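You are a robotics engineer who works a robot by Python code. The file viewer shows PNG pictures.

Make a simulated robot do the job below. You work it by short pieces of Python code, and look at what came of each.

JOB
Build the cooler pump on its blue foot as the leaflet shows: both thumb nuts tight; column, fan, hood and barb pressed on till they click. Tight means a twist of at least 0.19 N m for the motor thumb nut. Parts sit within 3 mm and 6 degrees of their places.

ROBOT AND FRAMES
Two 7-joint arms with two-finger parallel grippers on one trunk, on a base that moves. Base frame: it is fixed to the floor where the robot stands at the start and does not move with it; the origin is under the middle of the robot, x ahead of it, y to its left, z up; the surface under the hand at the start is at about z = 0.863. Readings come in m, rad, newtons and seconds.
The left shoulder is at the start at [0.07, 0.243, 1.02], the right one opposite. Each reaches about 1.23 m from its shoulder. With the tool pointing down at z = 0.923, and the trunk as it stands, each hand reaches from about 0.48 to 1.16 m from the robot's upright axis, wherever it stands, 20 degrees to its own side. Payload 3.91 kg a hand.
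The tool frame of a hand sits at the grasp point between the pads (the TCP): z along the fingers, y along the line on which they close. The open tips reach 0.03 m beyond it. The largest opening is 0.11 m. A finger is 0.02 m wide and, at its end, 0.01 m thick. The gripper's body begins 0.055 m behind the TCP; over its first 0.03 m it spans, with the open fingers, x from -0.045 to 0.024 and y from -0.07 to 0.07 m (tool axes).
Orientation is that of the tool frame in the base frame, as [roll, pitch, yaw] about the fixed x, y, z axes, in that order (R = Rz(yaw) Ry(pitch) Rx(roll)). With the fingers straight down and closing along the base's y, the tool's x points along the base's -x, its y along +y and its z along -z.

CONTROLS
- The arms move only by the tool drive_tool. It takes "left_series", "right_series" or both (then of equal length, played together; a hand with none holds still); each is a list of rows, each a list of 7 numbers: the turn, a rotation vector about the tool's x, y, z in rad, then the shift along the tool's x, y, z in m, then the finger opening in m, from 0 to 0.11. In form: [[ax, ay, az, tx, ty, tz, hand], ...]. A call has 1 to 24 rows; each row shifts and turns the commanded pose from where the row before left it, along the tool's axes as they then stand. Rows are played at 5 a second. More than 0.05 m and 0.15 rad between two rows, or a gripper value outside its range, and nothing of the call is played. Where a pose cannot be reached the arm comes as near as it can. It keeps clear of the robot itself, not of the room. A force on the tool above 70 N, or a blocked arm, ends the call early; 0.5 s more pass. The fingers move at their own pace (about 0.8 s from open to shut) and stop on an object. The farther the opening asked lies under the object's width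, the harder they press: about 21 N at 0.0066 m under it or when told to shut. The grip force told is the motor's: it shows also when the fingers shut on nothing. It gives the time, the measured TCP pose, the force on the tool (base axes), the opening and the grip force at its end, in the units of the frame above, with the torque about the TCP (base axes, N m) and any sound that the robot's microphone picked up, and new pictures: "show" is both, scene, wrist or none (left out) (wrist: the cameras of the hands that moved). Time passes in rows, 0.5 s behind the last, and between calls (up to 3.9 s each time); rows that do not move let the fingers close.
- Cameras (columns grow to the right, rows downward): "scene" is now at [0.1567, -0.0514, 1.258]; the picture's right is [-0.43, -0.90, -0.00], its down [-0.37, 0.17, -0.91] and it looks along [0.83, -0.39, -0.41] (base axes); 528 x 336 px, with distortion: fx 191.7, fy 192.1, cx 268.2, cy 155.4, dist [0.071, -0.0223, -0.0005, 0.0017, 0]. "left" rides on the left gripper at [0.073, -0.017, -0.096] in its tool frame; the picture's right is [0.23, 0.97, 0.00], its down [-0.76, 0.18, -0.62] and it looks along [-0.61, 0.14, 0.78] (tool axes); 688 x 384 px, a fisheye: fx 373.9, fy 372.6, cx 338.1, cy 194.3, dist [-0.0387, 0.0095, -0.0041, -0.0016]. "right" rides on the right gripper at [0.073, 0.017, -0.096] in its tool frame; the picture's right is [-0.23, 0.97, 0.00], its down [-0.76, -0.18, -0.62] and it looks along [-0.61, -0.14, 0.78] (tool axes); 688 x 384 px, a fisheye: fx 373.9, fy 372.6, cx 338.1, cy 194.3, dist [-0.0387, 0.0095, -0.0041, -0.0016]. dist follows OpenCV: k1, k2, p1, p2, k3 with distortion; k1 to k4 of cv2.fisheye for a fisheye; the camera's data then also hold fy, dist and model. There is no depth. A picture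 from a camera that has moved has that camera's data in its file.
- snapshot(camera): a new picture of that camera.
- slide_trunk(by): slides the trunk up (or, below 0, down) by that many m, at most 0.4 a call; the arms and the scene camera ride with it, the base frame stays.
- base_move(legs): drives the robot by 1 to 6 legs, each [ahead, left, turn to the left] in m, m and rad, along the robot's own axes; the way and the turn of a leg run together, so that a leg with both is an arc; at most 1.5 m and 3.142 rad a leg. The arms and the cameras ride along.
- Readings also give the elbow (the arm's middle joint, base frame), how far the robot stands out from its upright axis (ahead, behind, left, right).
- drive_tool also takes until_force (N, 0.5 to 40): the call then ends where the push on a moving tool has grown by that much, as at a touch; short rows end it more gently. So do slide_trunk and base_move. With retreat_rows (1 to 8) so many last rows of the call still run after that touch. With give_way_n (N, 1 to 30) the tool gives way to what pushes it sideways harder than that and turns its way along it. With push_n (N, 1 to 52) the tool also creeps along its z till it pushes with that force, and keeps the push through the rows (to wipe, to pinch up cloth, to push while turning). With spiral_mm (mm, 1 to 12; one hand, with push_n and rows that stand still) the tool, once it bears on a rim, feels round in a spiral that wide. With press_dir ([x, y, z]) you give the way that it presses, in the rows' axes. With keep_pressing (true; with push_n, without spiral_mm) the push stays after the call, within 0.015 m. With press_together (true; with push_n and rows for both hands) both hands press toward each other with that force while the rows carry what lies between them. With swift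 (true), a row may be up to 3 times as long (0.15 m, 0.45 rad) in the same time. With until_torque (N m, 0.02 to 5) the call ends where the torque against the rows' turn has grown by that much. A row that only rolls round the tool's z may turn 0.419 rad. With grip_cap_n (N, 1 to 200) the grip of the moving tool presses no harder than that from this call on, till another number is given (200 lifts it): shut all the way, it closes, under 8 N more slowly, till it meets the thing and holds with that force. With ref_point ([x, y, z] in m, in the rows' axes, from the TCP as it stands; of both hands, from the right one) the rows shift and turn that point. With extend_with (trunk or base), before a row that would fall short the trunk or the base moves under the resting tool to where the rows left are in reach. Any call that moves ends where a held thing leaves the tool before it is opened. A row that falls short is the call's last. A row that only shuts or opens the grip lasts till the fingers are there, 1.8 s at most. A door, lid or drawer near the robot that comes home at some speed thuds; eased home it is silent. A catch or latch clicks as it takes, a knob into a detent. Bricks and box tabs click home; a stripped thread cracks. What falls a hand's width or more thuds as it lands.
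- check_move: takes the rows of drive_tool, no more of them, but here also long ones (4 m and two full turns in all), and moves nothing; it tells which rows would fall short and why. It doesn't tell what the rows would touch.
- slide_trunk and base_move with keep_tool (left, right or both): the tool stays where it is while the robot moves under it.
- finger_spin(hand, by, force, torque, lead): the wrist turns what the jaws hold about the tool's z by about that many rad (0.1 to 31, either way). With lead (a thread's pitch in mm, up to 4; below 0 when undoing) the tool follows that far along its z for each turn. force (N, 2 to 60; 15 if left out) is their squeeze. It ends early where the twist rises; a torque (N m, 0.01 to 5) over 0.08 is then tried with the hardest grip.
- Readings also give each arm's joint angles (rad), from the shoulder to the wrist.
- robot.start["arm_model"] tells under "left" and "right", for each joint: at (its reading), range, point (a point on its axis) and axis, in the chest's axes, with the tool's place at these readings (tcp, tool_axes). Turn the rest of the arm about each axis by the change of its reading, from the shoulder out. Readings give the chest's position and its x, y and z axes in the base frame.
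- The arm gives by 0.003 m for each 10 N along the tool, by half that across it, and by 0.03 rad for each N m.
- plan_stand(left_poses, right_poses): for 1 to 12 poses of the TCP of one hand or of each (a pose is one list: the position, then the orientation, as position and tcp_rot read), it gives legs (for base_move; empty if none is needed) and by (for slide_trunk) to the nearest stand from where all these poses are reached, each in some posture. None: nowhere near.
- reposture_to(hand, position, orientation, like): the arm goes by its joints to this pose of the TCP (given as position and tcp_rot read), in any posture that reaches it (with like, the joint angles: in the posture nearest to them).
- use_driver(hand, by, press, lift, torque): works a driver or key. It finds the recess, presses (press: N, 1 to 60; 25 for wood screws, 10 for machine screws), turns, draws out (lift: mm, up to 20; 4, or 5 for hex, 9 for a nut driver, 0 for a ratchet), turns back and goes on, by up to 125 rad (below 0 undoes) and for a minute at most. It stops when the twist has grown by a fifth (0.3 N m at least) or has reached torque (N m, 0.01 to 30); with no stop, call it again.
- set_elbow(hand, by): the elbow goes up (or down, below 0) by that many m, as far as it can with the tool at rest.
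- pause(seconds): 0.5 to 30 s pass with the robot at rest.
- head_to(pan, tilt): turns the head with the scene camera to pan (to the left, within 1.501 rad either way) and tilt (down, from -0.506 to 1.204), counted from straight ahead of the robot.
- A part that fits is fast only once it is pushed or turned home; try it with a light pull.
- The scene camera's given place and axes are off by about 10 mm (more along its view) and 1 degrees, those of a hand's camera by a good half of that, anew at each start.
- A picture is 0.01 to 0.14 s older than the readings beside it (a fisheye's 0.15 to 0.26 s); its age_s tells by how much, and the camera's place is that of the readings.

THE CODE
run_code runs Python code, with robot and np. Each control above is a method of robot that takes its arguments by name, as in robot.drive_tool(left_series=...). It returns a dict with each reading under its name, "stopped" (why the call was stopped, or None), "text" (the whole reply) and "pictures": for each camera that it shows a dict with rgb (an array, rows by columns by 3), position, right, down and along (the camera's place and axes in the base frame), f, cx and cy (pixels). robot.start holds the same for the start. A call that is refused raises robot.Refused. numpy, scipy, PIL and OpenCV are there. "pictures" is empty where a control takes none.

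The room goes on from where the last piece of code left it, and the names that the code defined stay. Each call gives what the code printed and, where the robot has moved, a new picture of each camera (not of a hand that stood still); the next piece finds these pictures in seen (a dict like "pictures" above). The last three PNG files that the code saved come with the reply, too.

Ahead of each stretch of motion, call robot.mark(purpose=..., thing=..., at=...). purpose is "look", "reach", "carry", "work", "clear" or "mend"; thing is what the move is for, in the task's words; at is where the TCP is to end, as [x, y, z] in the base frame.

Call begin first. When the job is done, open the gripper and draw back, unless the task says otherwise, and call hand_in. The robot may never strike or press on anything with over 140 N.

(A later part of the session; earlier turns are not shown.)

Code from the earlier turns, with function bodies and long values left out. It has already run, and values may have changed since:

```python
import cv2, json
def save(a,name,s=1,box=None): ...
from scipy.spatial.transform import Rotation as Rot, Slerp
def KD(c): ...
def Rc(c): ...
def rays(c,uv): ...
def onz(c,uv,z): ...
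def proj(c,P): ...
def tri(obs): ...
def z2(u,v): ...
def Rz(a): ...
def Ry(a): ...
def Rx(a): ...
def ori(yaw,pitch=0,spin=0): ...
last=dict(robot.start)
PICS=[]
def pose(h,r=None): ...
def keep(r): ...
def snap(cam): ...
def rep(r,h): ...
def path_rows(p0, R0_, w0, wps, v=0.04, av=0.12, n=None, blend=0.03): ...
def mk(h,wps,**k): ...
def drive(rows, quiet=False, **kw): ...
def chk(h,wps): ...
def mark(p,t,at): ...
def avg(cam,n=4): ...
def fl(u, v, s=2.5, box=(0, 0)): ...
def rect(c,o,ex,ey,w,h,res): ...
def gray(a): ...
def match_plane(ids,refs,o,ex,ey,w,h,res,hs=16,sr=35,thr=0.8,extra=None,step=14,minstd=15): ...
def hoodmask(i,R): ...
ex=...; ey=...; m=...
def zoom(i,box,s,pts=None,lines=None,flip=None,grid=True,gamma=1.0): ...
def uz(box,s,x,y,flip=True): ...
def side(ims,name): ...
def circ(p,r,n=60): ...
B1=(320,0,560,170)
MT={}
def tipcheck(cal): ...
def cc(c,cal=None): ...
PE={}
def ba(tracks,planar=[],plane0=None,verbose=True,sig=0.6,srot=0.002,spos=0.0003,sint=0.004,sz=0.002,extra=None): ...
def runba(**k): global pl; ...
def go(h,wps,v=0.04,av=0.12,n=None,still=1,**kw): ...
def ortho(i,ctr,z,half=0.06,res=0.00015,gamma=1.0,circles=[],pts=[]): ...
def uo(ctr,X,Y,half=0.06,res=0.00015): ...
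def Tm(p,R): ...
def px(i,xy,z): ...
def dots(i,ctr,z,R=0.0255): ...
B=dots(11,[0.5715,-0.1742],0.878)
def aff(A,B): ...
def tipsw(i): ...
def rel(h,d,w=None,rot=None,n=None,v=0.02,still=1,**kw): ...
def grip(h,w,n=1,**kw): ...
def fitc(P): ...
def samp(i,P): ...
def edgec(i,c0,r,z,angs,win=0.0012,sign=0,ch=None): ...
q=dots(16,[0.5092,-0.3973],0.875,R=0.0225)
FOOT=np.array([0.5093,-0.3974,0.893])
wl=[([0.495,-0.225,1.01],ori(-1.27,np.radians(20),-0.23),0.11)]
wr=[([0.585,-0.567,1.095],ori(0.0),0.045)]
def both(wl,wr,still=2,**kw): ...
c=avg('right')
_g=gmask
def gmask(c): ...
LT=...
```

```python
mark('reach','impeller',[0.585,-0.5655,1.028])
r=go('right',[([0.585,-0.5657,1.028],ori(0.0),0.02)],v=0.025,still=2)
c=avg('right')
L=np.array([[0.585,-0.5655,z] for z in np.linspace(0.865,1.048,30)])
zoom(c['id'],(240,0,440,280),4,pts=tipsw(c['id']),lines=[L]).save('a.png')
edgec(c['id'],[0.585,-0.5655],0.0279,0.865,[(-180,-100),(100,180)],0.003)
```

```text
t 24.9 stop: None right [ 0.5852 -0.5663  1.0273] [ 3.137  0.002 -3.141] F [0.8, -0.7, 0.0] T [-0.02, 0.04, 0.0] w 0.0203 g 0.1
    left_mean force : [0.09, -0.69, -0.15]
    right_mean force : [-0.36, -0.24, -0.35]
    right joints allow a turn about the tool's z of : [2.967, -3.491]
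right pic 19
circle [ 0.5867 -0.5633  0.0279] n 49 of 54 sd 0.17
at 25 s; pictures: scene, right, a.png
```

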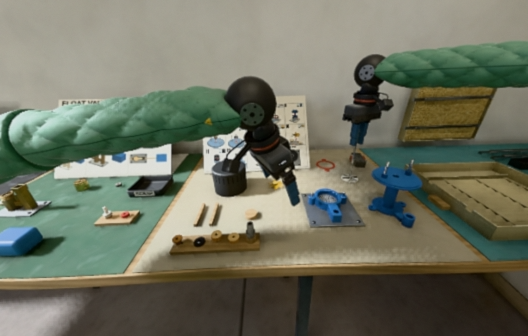

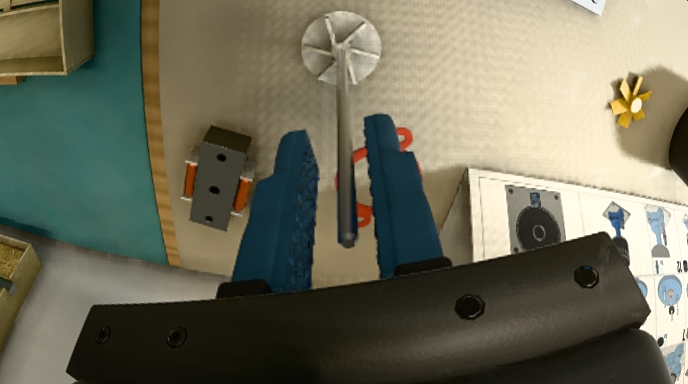

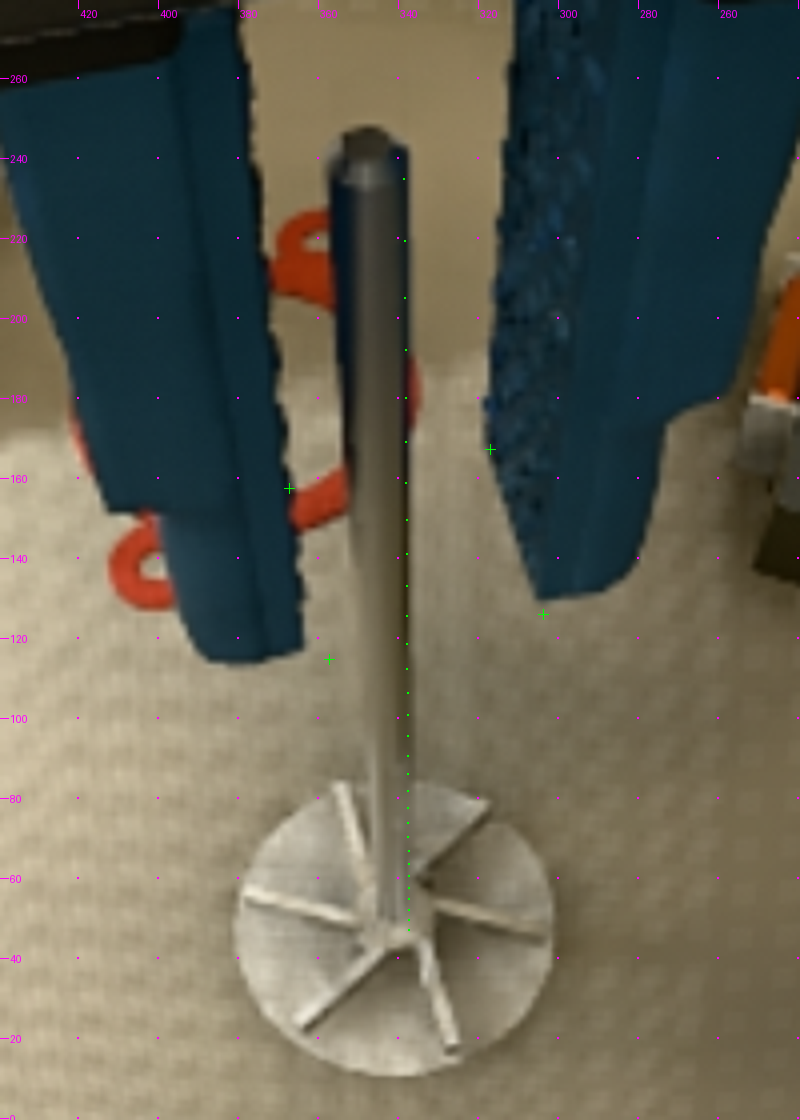

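```python
for c in PICS:
    if c['cam']!='scene': print(c['id'],c['cam'],(c['position']-c['tp'])@c['tR'],c['along']@c['tR'],c['w'],c['age_s'])
side([zoom(i,(150,220,500,350),2.3,gamma=0.6) for i in (18,19)],'a.png')
c=avg('left');zoom(c['id'],(140,100,460,320),5,lines=[L]).save('b.png')
```

```text
1 right [ 0.0732  0.0158 -0.0955] [-0.6066 -0.1424  0.7822] 0.11 0.194
2 left [ 0.0697 -0.0202 -0.0952] [-0.6076  0.1433  0.7812] 0.1101 0.246
3 left [ 0.0717 -0.0167 -0.0954] [-0.6058  0.1429  0.7826] 0.1101 0.242
4 left [ 0.072  -0.0193 -0.0969] [-0.606   0.1415  0.7829] 0.1101 0.239
5 left [ 0.0723 -0.0163 -0.0948] [-0.6076  0.1402  0.7818] 0.1101 0.225
6 left [ 0.0723 -0.0163 -0.0948] [-0.6076  0.1402  0.7818] 0.1101 0.225
8 left [ 0.0723 -0.0164 -0.0948] [-0.6071  0.1401  0.7822] 0.1101 0.234
9 right [ 0.0733  0.0159 -0.0953] [-0.6074 -0.1433  0.7813] 0.11 0.215
10 left [ 0.0736 -0.0169 -0.0972] [-0.6059  0.1419  0.7828] 0.0749 0.236
11 left [ 0.0729 -0.0149 -0.0962] [-0.6077  0.1413  0.7815] 0.0669 0.233
12 left [ 0.0721 -0.0153 -0.0971] [-0.606   0.1409  0.7829] 0.055 0.244
13 left [ 0.0725 -0.0162 -0.0944] [-0.6085  0.1414  0.7809] 0.055 0.222
14 left [ 0.0722 -0.0158 -0.0955] [-0.6087  0.1426  0.7804] 0.055 0.217
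15 left [ 0.0709 -0.0154 -0.0959] [-0.6054  0.1425  0.783 ] 0.055 0.23
16 left [ 0.0727 -0.0165 -0.0955] [-0.6062  0.139   0.7831] 0.0899 0.242
17 left [ 0.0717 -0.0167 -0.0969] [-0.6073  0.1422  0.7817] 0.1074 0.242
18 right [ 0.074   0.015  -0.0953] [-0.6063 -0.1402  0.7828] 0.0443 0.223
19 right [ 0.072   0.017  -0.0954] [-0.6061 -0.1421  0.7826] 0.0203 0.213
left pic 20
at 25 s; pictures: a.png, b.png
```

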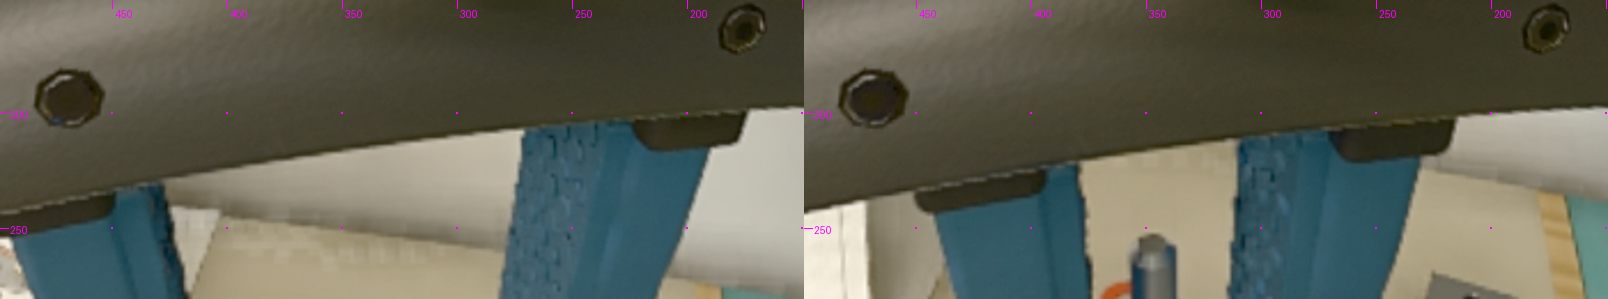

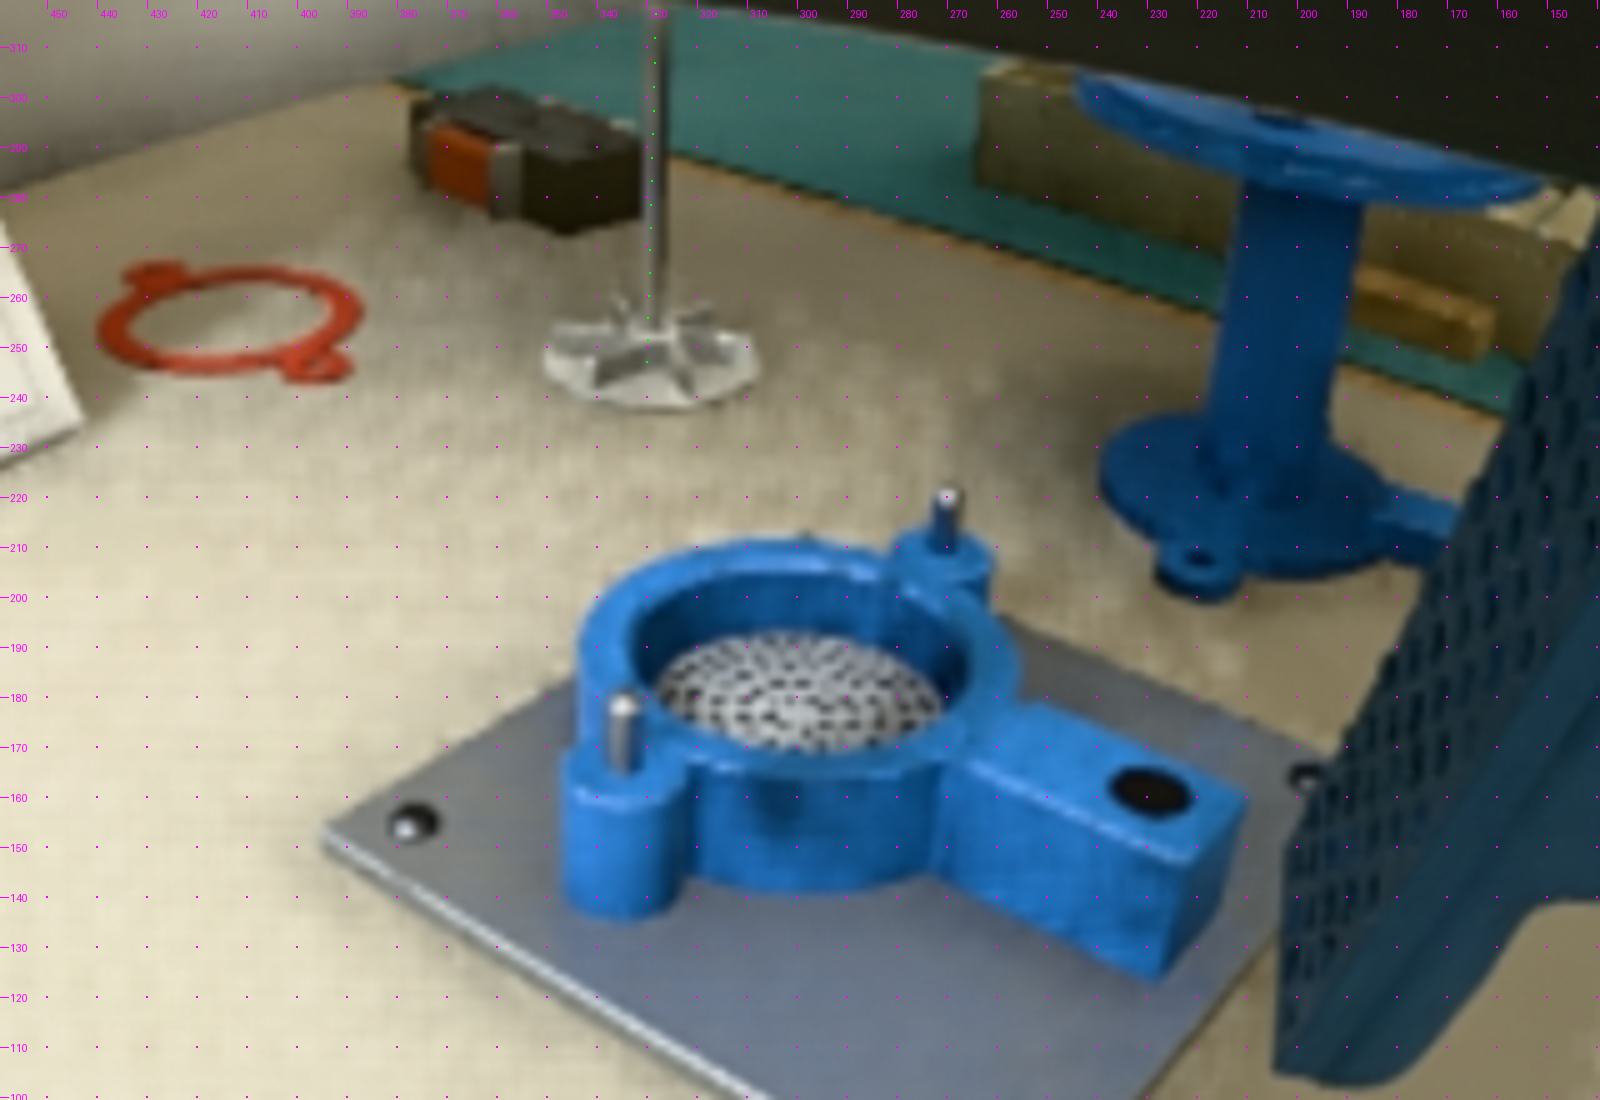

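```python
MOUNT={}
for h in('left','right'):
    cs=[c for c in PICS if c['cam']==h]
    MOUNT[h]=(np.mean([(c['position']-c['tp'])@c['tR'] for c in cs],0),Rot.from_matrix(np.array([c['tR'].T@Rc(c) for c in cs])).mean().as_matrix())
def fixcam(c):
    if c['cam']=='scene' or 'pos0' in c: return
    c['pos0']=c['position'];c['R0']=Rc(c);t,Q=MOUNT[c['cam']]
    c['position']=c['tp']+c['tR']@t;c['_R']=c['tR']@Q;c['right'],c['down'],c['along']=c['_R'].T
for c in PICS: fixcam(c)
_keep=keep
def keep(r):
    _keep(r)
    for c in PICS[-3:]: fixcam(c)
    return r
PE.clear()
runba(srot=0.002,spos=0.0005)
edgec(18,[0.585,-0.566],0.0275,0.865,[(-150,150)],0.003)
edgec(19,[0.585,-0.5655],0.0279,0.865,[(-180,-100),(100,180)],0.003)
zoom(19,(240,0,440,280),4,pts=tipsw(19),lines=[L]).save('a.png')
```

```text
left [ 0.0051  0.0023 -0.0129 -0.004  -0.0049  0.0085 -0.      0.0002  0.0033 -0.0002] 
   +- [0.0028 0.0036 0.0012 0.0003 0.0008 0.001  0.0018 0.0031 0.0026 0.0014]
right [ 0.0013 -0.0017 -0.0011  0.0006  0.0004  0.002   0.0018 -0.0006 -0.001   0.0002] 
   +- [0.0048 0.0047 0.0016 0.0006 0.0009 0.0011 0.0028 0.0035 0.0033 0.0017]
scene [-0.0234 -0.0158  0.0128 -0.0025  0.01    0.0059  0.0001 -0.0004 -0.0018 -0.0001] 
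   +- [0.0067 0.0071 0.0031 0.0046 0.0042 0.0031 0.0038 0.0037 0.0038 0.0019]
tip [0.0096 0.0553 0.0289] cost 43.134396005983405
0 115 0.12 [-0.4 -0.   0.1  0.   0.  -0. ]
1 97 0.11 [ 0.1  0.3  0.7 -0.1  0.  -0.2]
2 33 0.09 [ 0.2 -1.  -0.8 -0.2  0.  -0.1]
3 123 0.11 [ 1.3 -0.1 -0.3 -0.4 -0.5  0.5]
4 106 0.13 [-3.3  1.   1.2  0.5  0.7 -0.9]
5 18 0.11 [ 2.2 -1.2  0.4 -0.3 -0.4  0.2]
7 8 0.17 [ 0.2 -0.1  0.  -0.  -0.   0. ]
10 11 0.1 [ 1.6  0.8  0.7  0.1 -0.5  0.1]
13 23 0.08 [ 0.3  0.4  0.3  0.2 -0.1  0. ]
16 24 0.14 [-1.1 -0.6 -1.4 -0.3  0.3 -0.3]
17 35 0.12 [ 0.   1.1 -1.2  0.3 -0.   0.3]
18 36 0.13 [-0.2 -0.1  0.3  0.2  0.1  0.3]
outlet [ 0.448  -0.3721  0.8945] [0.2 0.2 0.3 0.4 0.1]
scrFL [ 0.4618 -0.3146  0.8692] [0.1 0.2 0.2 0.2]
scrFR [ 0.4157 -0.4215  0.8689] [0.1 0.1 0.3 0.3 0.4]
plFL [ 0.4554 -0.3002  0.8674] [0.1 0.2 0.1]
plFR [ 0.4005 -0.4267  0.8685] [0.3 0.3 0.2]
plBL [ 0.5812 -0.3547  0.8671] [0.2 0.3 0.1 0.1]
strainer [ 0.5711 -0.1746  0.8758] [0.  0.1]
bush [0.5467 0.0102 0.8868] [0.  0.1]
fan [ 0.6657 -0.3044  0.8745] [0.6 0.7 0.1 0.1 0.2 0.4]
knob [ 0.7274 -0.1606  0.9585] [0.1 0.1]
m1 [ 0.6388 -0.6721  0.8874] [0.1 0.2 0.2]
m2 [ 0.6664 -0.691   0.8883] [0.3 0.3 0.3]
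m3 [ 0.6946 -0.71    0.888 ] [0.3 0.3 0.3]
ear1 [ 0.669  -0.5358  0.8627] [0.2 0.7 0.1 0.1 0.7]
st0 [ 0.5694 -0.174   0.8808] [0.1 0.1]
st1 [ 0.5926 -0.1744  0.8805] [0.2 0.1]
st2 [ 0.5464 -0.1739  0.8805] [0.1 0.1]
st3 [ 0.567  -0.1508  0.8821] [0.1 0. ]
st4 [ 0.5673 -0.1973  0.8801] [0.1 0. ]
ear2 [ 0.7472 -0.5844  0.8629] [0.3 0.3]
shaft [ 0.5859 -0.5652  1.0481] [0.1 0. ]
circle [ 0.5855 -0.5655  0.0279] n 82 of 100 sd 0.24
circle [ 0.5859 -0.5648  0.0279] n 47 of 54 sd 0.18
at 25 s; pictures: a.png
```

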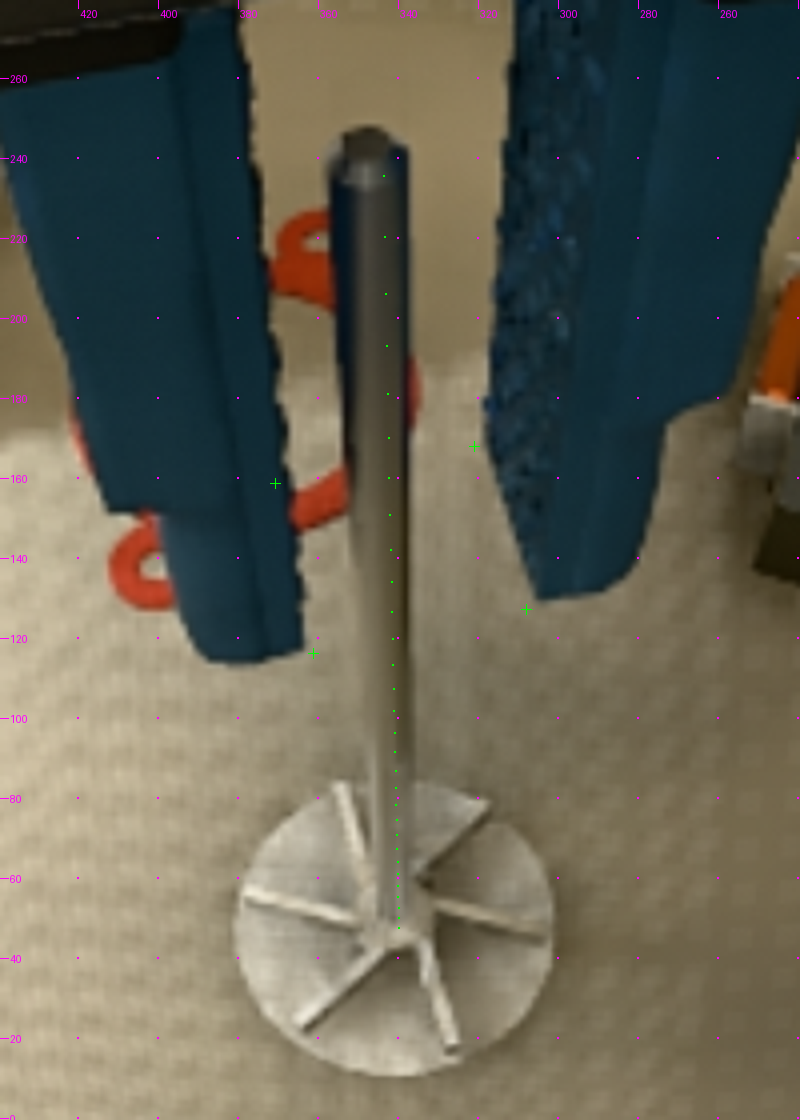

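```python
p,R=pose('right')
rows=mk('right',[(p+[0.0005,0.0014,0],ori(0.0),0.014)],n=1)+[[0,0,0,0,0,0,0.0]]*2
drive({'right':rows})
p,R=pose('right')
wp=[(p+[0,0,0.03],),(p+[-0.008,0.02,0.06],),([0.515,-0.41,1.09],),([FOOT[0],FOOT[1],1.078],)]
chk('right',wp)
c=avg('right');edgec(c['id'],[0.585,-0.5655],0.0279,0.865,[(-180,-100),(100,180)],0.003)
```

```text
t 25.8 stop: None right [ 0.5857 -0.5651  1.0267] [-3.14  -0.002 -3.142] F [-0.4, -0.7, 0.3] T [0.04, 0.0, -0.02] w 0.0053 g 20.9
    left_mean force : [-0.09, 0.07, -0.06]
    right_mean force : [0.0, -0.17, 0.54]
    right joints allow a turn about the tool's z of : [2.967, -3.491]
every row is in reach
right pic 21
circle [ 0.5862 -0.5659  0.028 ] n 53 of 54 sd 0.16
at 26 s; pictures: scene, right
```

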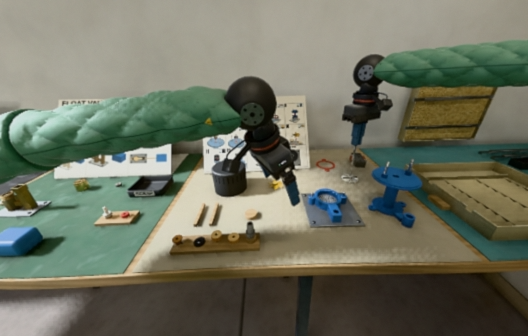

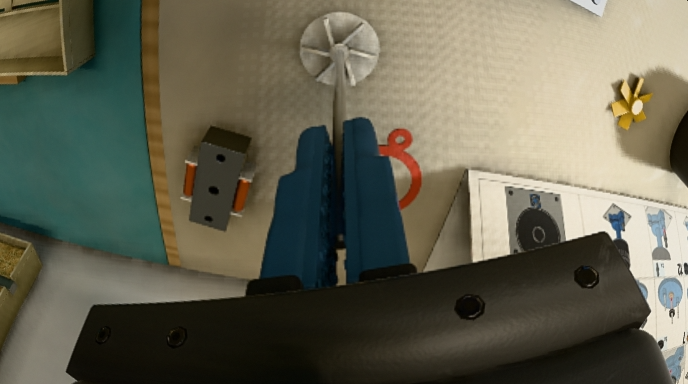

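```python
mark('carry','impeller',[FOOT[0],FOOT[1],1.039])
p,R=pose('right')
r=go('right',[(p+[0,0,0.03],),(p+[-0.008,0.02,0.06],),([0.512,-0.404,1.088],),([FOOT[0],FOOT[1]+0.0005,1.078],),([FOOT[0],FOOT[1]+0.0005,1.063],)],v=0.03,still=2)
c=avg('right');l=avg('left')
zb=c['tp'][2]-0.1637
side([ortho(c['id'],FOOT,0.893,0.055,0.00014),ortho(l['id'],FOOT,0.893,0.055,0.00014)],'a.png')
edgec(c['id'],FOOT,0.0279,zb+0.002,[(-180,-30),(30,180)],0.002);edgec(c['id'],FOOT,0.0374,0.893,[(-90,-20),(15,45),(90,130)],0.002)
```

```text
t 28.6 stop: None right [ 0.5087 -0.3956  1.0635] [-3.14  -0.002 -3.142] F [0.0, -0.2, -0.4] T [0.0, 0.01, 0.0] w 0.0053 g 21.0
    left_mean force : [-0.12, 0.18, 0.03]
    right_mean force : [0.32, 0.08, -0.27]
    right joints allow a turn about the tool's z of : [2.618, -3.84]
right pic 22
left pic 23
circle [ 0.5091 -0.3965  0.0281] n 84 of 100 sd 0.14
circle [ 0.5101 -0.398   0.0378] n 45 of 48 sd 0.31
at 29 s; pictures: scene, right, a.png
```

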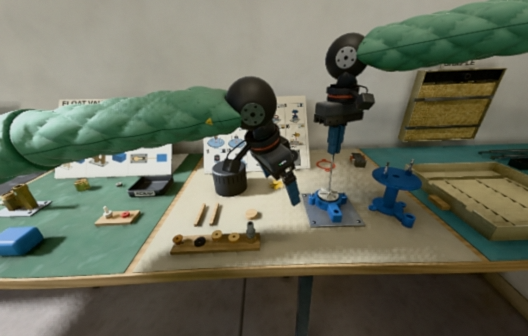

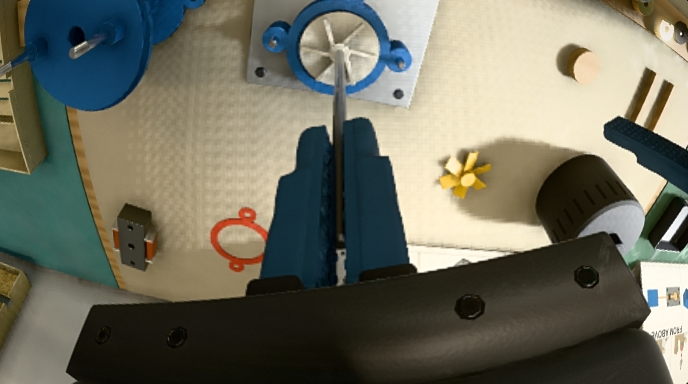

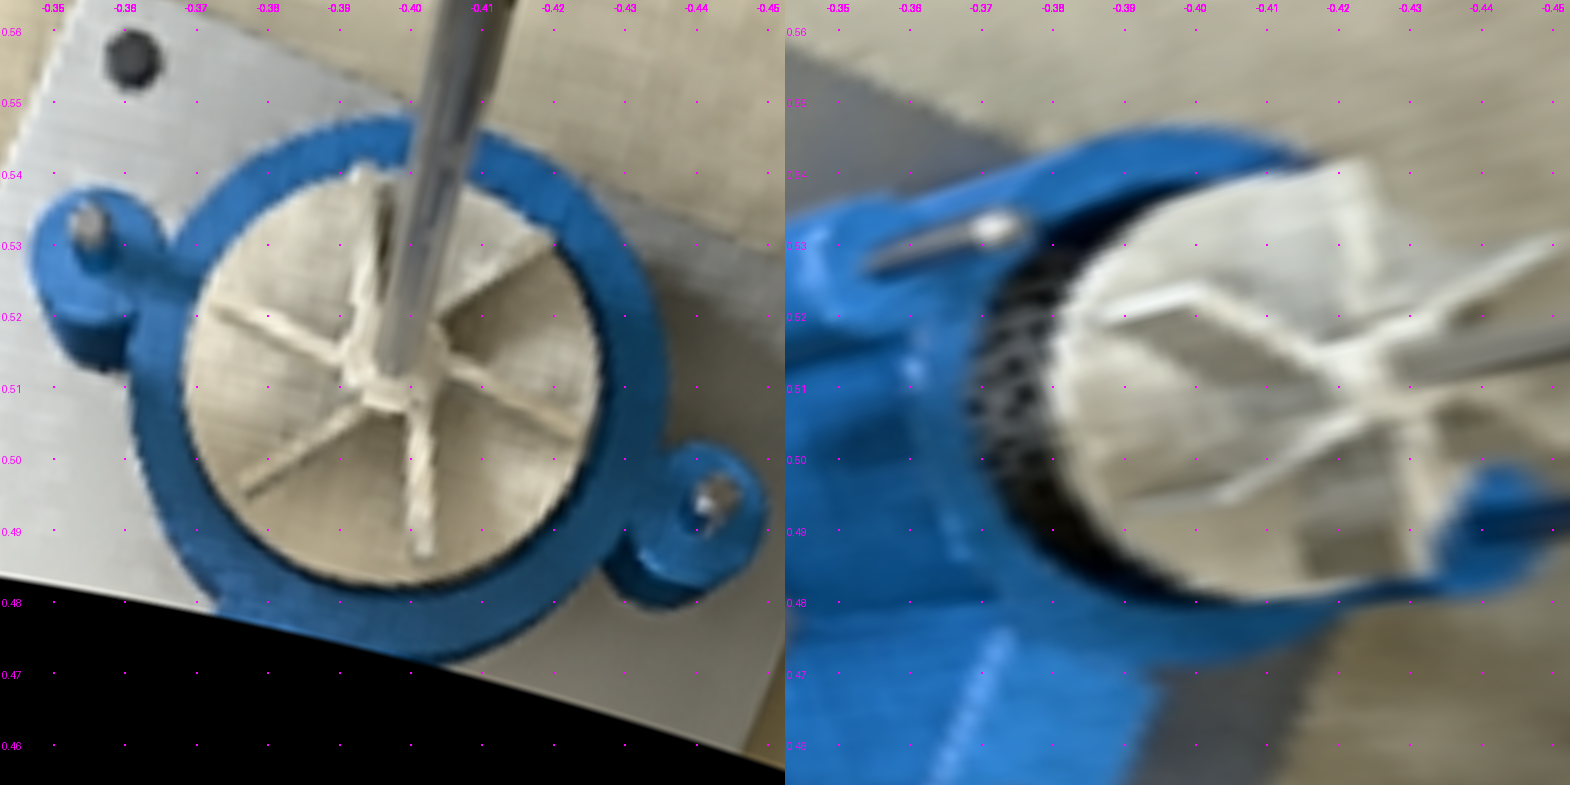

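```python
p,R=pose('right');d=np.array([0.001,-0.0016,0])
r=go('right',[(p+d+[0,0,-0.003],),(p+d+[0,0,-0.028],)],v=0.003,still=0,until_force=4)
c=avg('right');l=avg('left')
side([ortho(c['id'],FOOT,0.893,0.055,0.00014),zoom(l['id'],(220,120,380,280),5)],'a.png')
```

```text
t 31.1 stop: stopped in row 10 (right hand): the force on the tool changed by as much as was asked; the commanded pose now lies on the row's line, as far along as the tool got right [ 0.5092 -0.3974  1.0422] [-3.14  -0.002 -3.142] F [-0.6, -0.2, 0.1] T [0.02, -0.02, -0.01] w 0.0053 g 21.0
    right joints allow a turn about the tool's z of : [2.618, -3.84]
    stopped in row 10 (right hand) : the force on the tool changed by as much as was asked; the commanded pose now lies on the row's line, as far along as the tool got
right pic 24
left pic 25
at 31 s; pictures: scene, right, a.png
```

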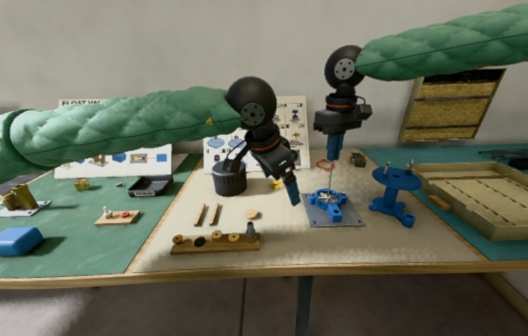

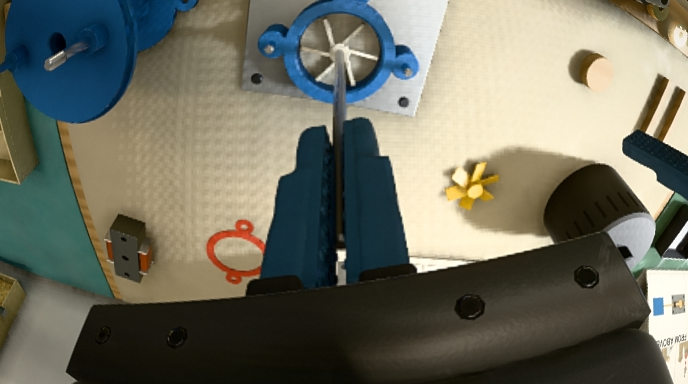

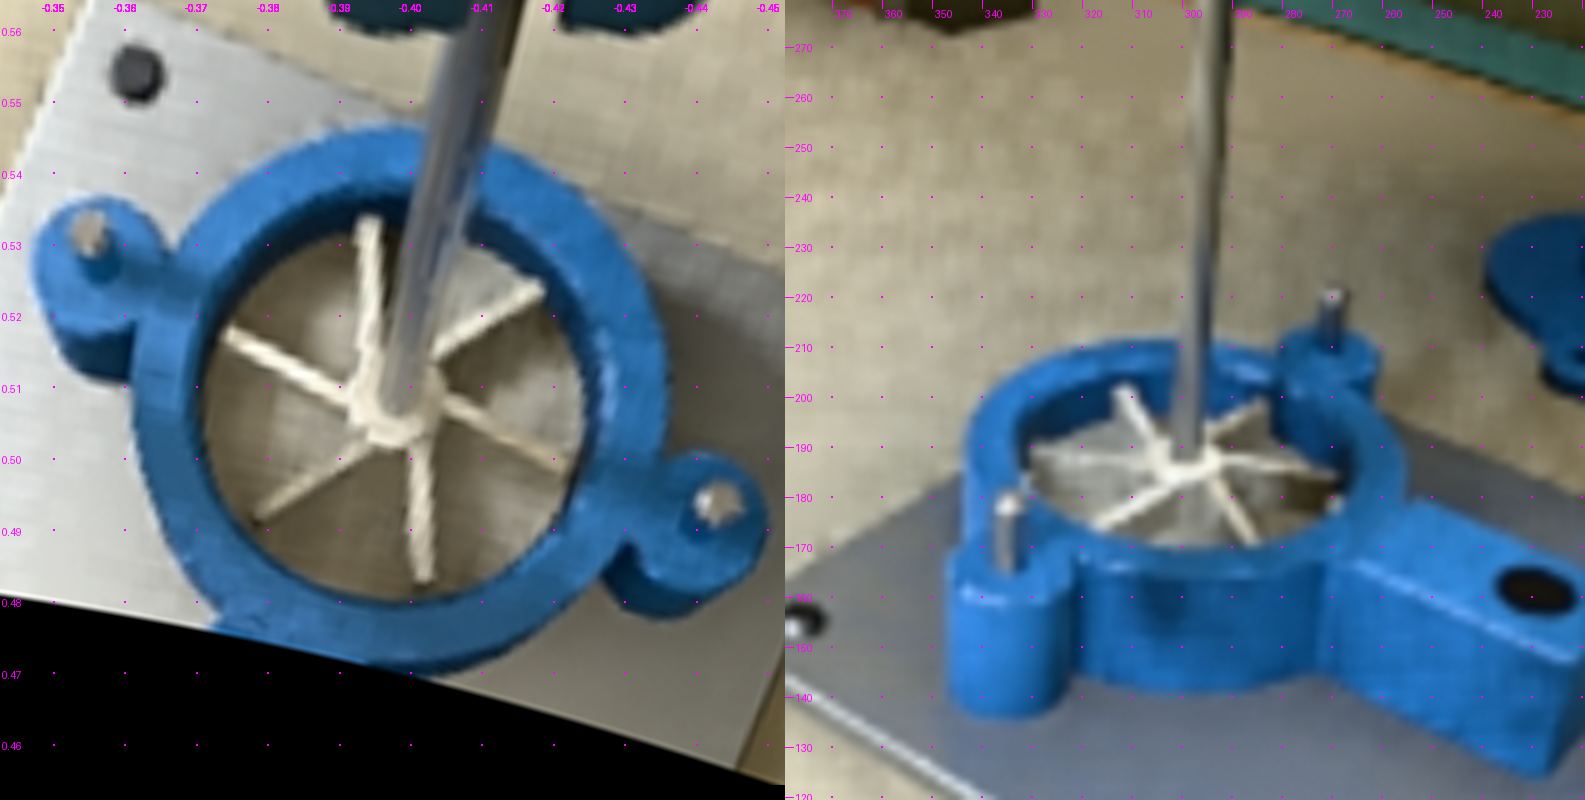

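```python
s=avg('scene',8)
def toolpts(h,P):
    p,R=pose(h);return p+np.array(P)@R.T
ls=[]
for h in('left','right'):
    ls+=[toolpts(h,[[-0.045,0,z] for z in np.linspace(0.03,-0.15,19)])]
    for z in(-0.1,-0.135): ls+=[toolpts(h,circ([0,0,z],0.045,40))]
zoom(s['id'],(210,40,390,220),7,lines=ls,gamma=0.55).save('a.png')
for z in (0.875,0.878):
    q=dots(16,[0.5092,-0.3973],z,R=0.0225);print(len(q),q.mean(0),np.linalg.norm(q-q.mean(0),axis=1).mean())
rr=np.linalg.norm(B-B.mean(0),axis=1);print(rr[rr<0.0215].mean())
side([ortho(i,[0.708,-0.56],0.864,0.065,0.00025) for i in (18,22,24)],'b.png')
```

```text
scene pic 26
68 [ 0.5086 -0.3961  0.875 ] 0.014520133703886511
70 [ 0.5097 -0.3991  0.878 ] 0.014506719405460973
0.014409954141007535
at 31 s; pictures: a.png, b.png
```

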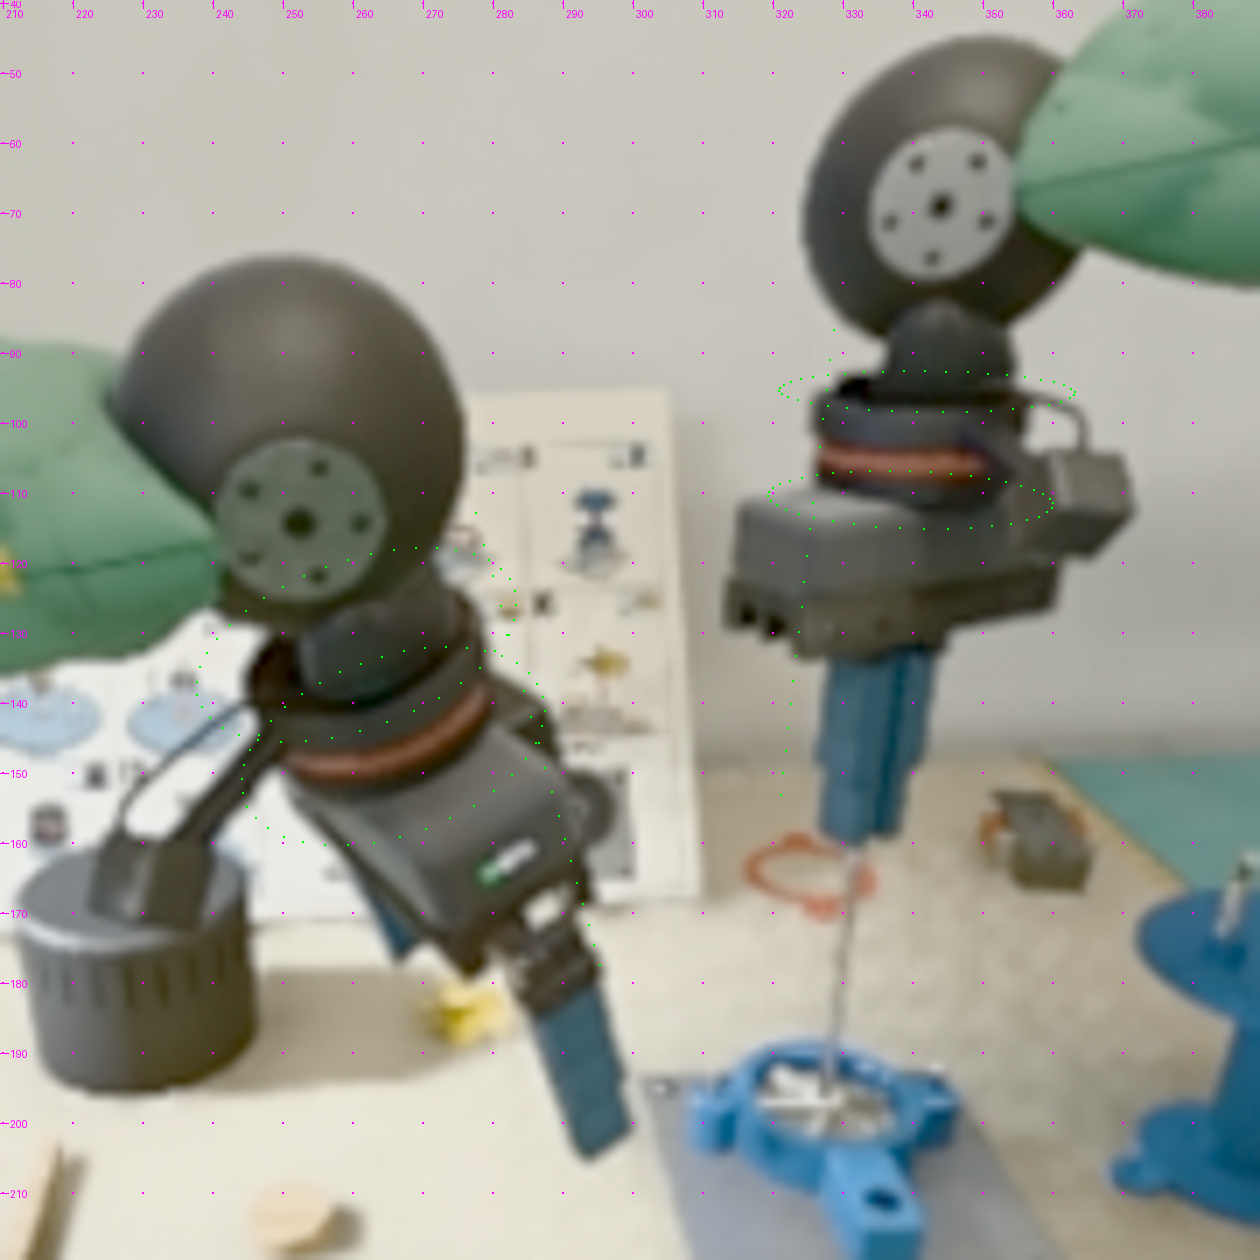

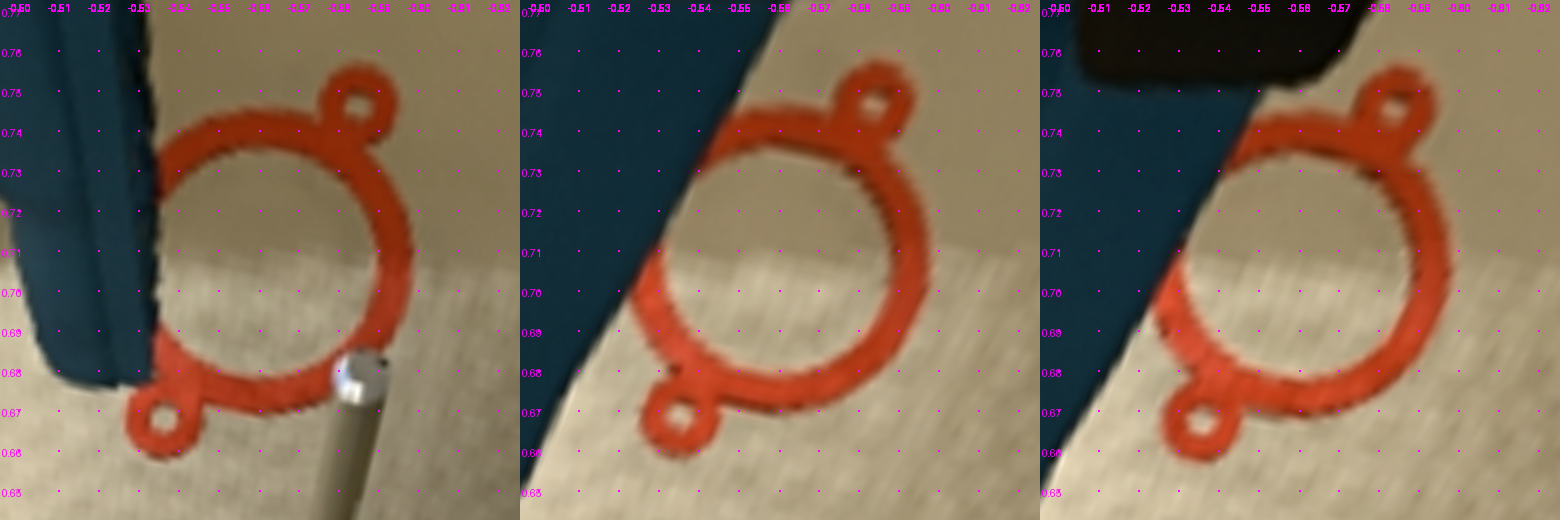

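```python
print(last['right_elbow'],last['left_elbow'],last['right_joint angles'])
mark('clear','impeller',[0.51,-0.397,1.115])
grip('right',0.025)
p,R=pose('right')
GY=-0.556;gd=np.array([np.cos(GY),np.sin(GY),0]);E1=np.array([0.6685,-0.5357,0.864])
tg=E1-0.006*gd
mark('reach','gasket',[tg[0],tg[1],0.893])
r=go('right',[(p+[0,0,0.07],),(p+[0.03,-0.03,0.085],),([0.63,-0.52,1.08],ori(GY*0.7)),([tg[0],tg[1],1.0],ori(GY),0.034),([tg[0],tg[1],0.96],)],v=0.035,still=2)
print(last['right_elbow'])
c=avg('right');l=avg('left')
side([ortho(c['id'],[0.708,-0.56],0.864,0.065,0.00016),zoom(l['id'],(220,120,380,280),5)],'a.png')
```

```text
[0.1119, -0.705, 1.3002] [0.5975, 0.3203, 1.1108] [-0.031, 2.101, 0.284, 2.274, 2.122, -1.403, 0.742]
t 32.0 stop: None right [ 0.5087 -0.3971  1.0417] [-3.14   0.001 -3.14 ] F [1.0, 0.3, 0.8] T [0.02, 0.01, 0.04] w 0.0251 g 0.0
    left_mean force : [0.0, -0.2, -0.17]
    right_mean force : [-0.19, -0.05, 0.29]
    right joints allow a turn about the tool's z of : [2.618, -3.84]
t 35.2 stop: None right [ 0.6634 -0.5323  0.9639] [-3.138  0.002  2.588] F [0.1, -0.1, 0.0] T [-0.04, 0.01, 0.02] w 0.0335 g 0.1
    left_mean force : [-0.19, -0.18, -0.03]
    right_mean force : [-0.01, 0.04, 0.01]
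    right joints allow a turn about the tool's z of : [2.269, -4.014]
[0.201, -0.689, 1.3016]
right pic 27
left pic 28
at 35 s; pictures: scene, right, a.png
```

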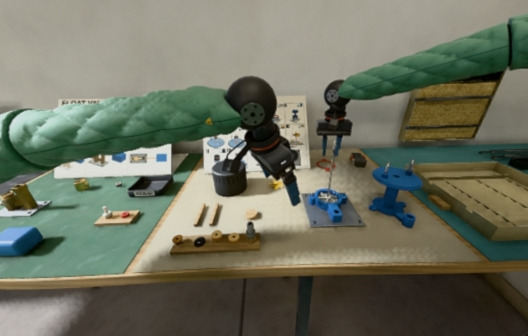

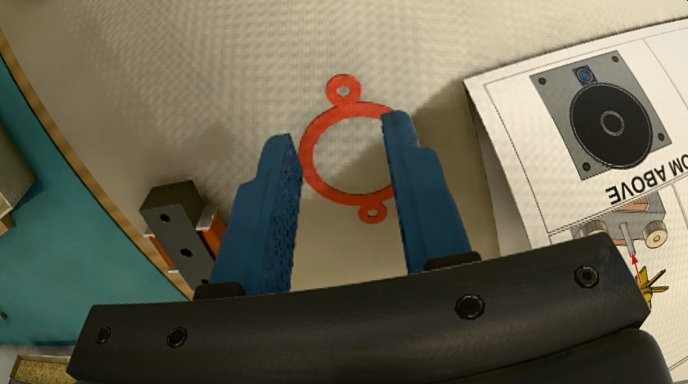

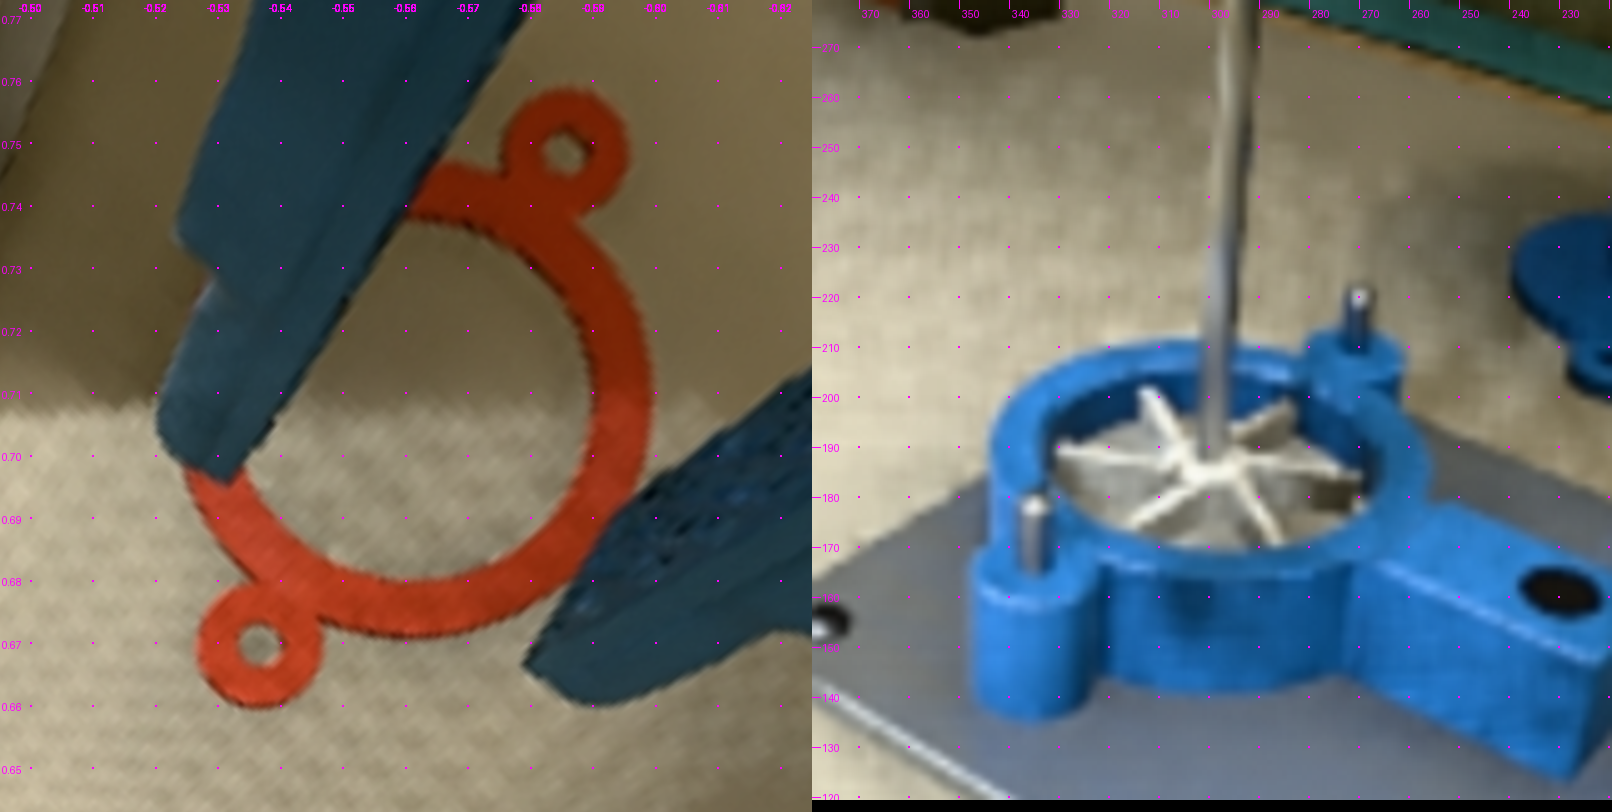

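```python
tg=np.array([0.6692,-0.5362,0])-0.0055*gd
go('right',[([tg[0],tg[1],0.899],ori(GY),0.03)],v=0.025,still=0)
r=go('right',[([tg[0],tg[1],0.889],ori(GY))],v=0.0015,still=0,until_force=3)
c=avg('right')
side([ortho(c['id'],[0.69,-0.55],0.8645,0.05,0.000125),zoom(c['id'],(240,90,440,290),4)],'a.png')
```

```text
t 36.5 stop: None right [ 0.6629 -0.5336  0.8967] [ 3.139 -0.002  2.587] F [0.9, 0.6, 0.8] T [0.02, 0.0, -0.02] w 0.0304 g 0.0
    right joints allow a turn about the tool's z of : [2.269, -4.014]
t 38.1 stop: stopped in row 6 (right hand): the force on the tool changed by as much as was asked; the commanded pose now lies on the row's line, as far along as the tool got right [ 0.6657 -0.5343  0.8928] [ 3.139 -0.002  2.587] F [0.3, 0.1, 0.5] T [-0.02, -0.01, 0.02] w 0.0304 g 0.2
    right joints allow a turn about the tool's z of : [2.269, -4.014]
    stopped in row 6 (right hand) : the force on the tool changed by as much as was asked; the commanded pose now lies on the row's line, as far along as the tool got
right pic 29
at 38 s; pictures: scene, right, a.png
```

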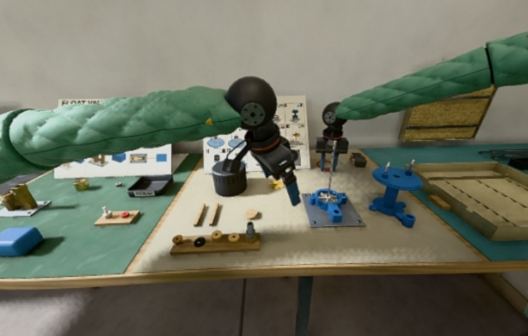

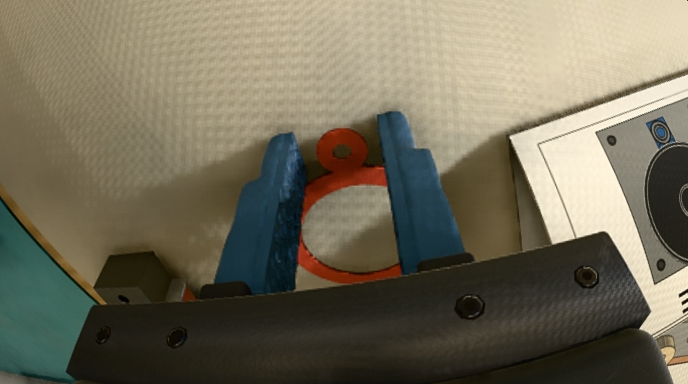

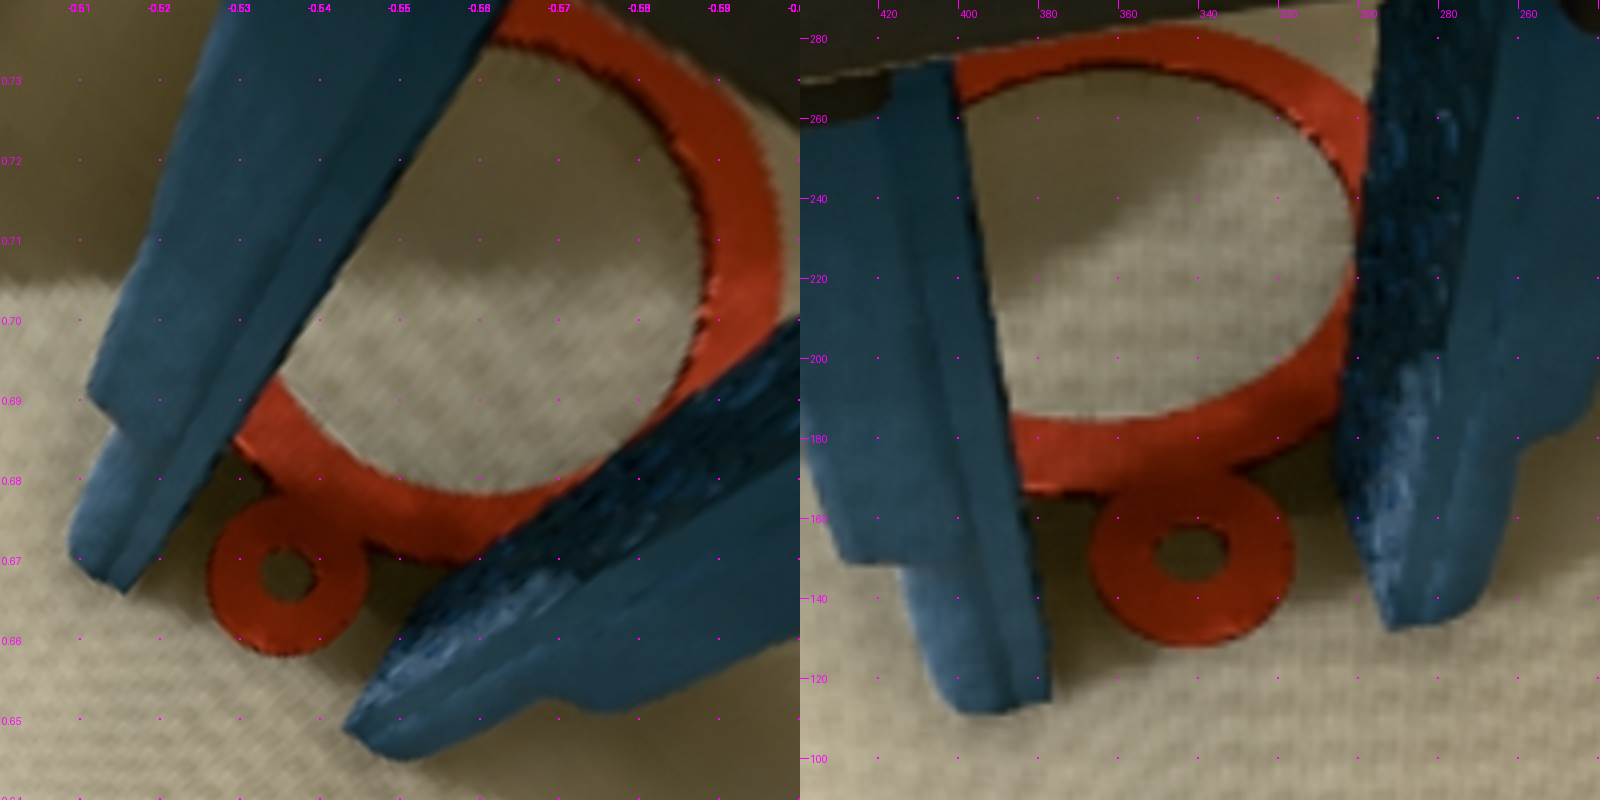

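```python
r=drive({'right':[[0,0,0,0.002,0,0,0.03],[0,0,0,0,0,0,0.03],[0,0,0,0,0,0,0.008],[0,0,0,0,0,0,0.008]]},push_n=3,grip_cap_n=14)
c=avg('right');l=avg('left')
side([zoom(c['id'],(240,90,440,290),4,gamma=0.7),zoom(l['id'],(360,210,460,310),8)],'a.png')
```

```text
t 39.7 stop: None right [ 0.6644 -0.5328  0.8931] [ 3.14  -0.002  2.584] F [-1.0, 0.7, 3.4] T [0.0, -0.05, 0.03] w 0.0192 g 12.2
    left_mean force : [0.17, -0.3, -0.09]
    right_mean force : [0.08, -0.82, 3.41]
    right joints allow a turn about the tool's z of : [2.269, -4.014]
right pic 30
left pic 31
at 40 s; pictures: scene, right, a.png
```

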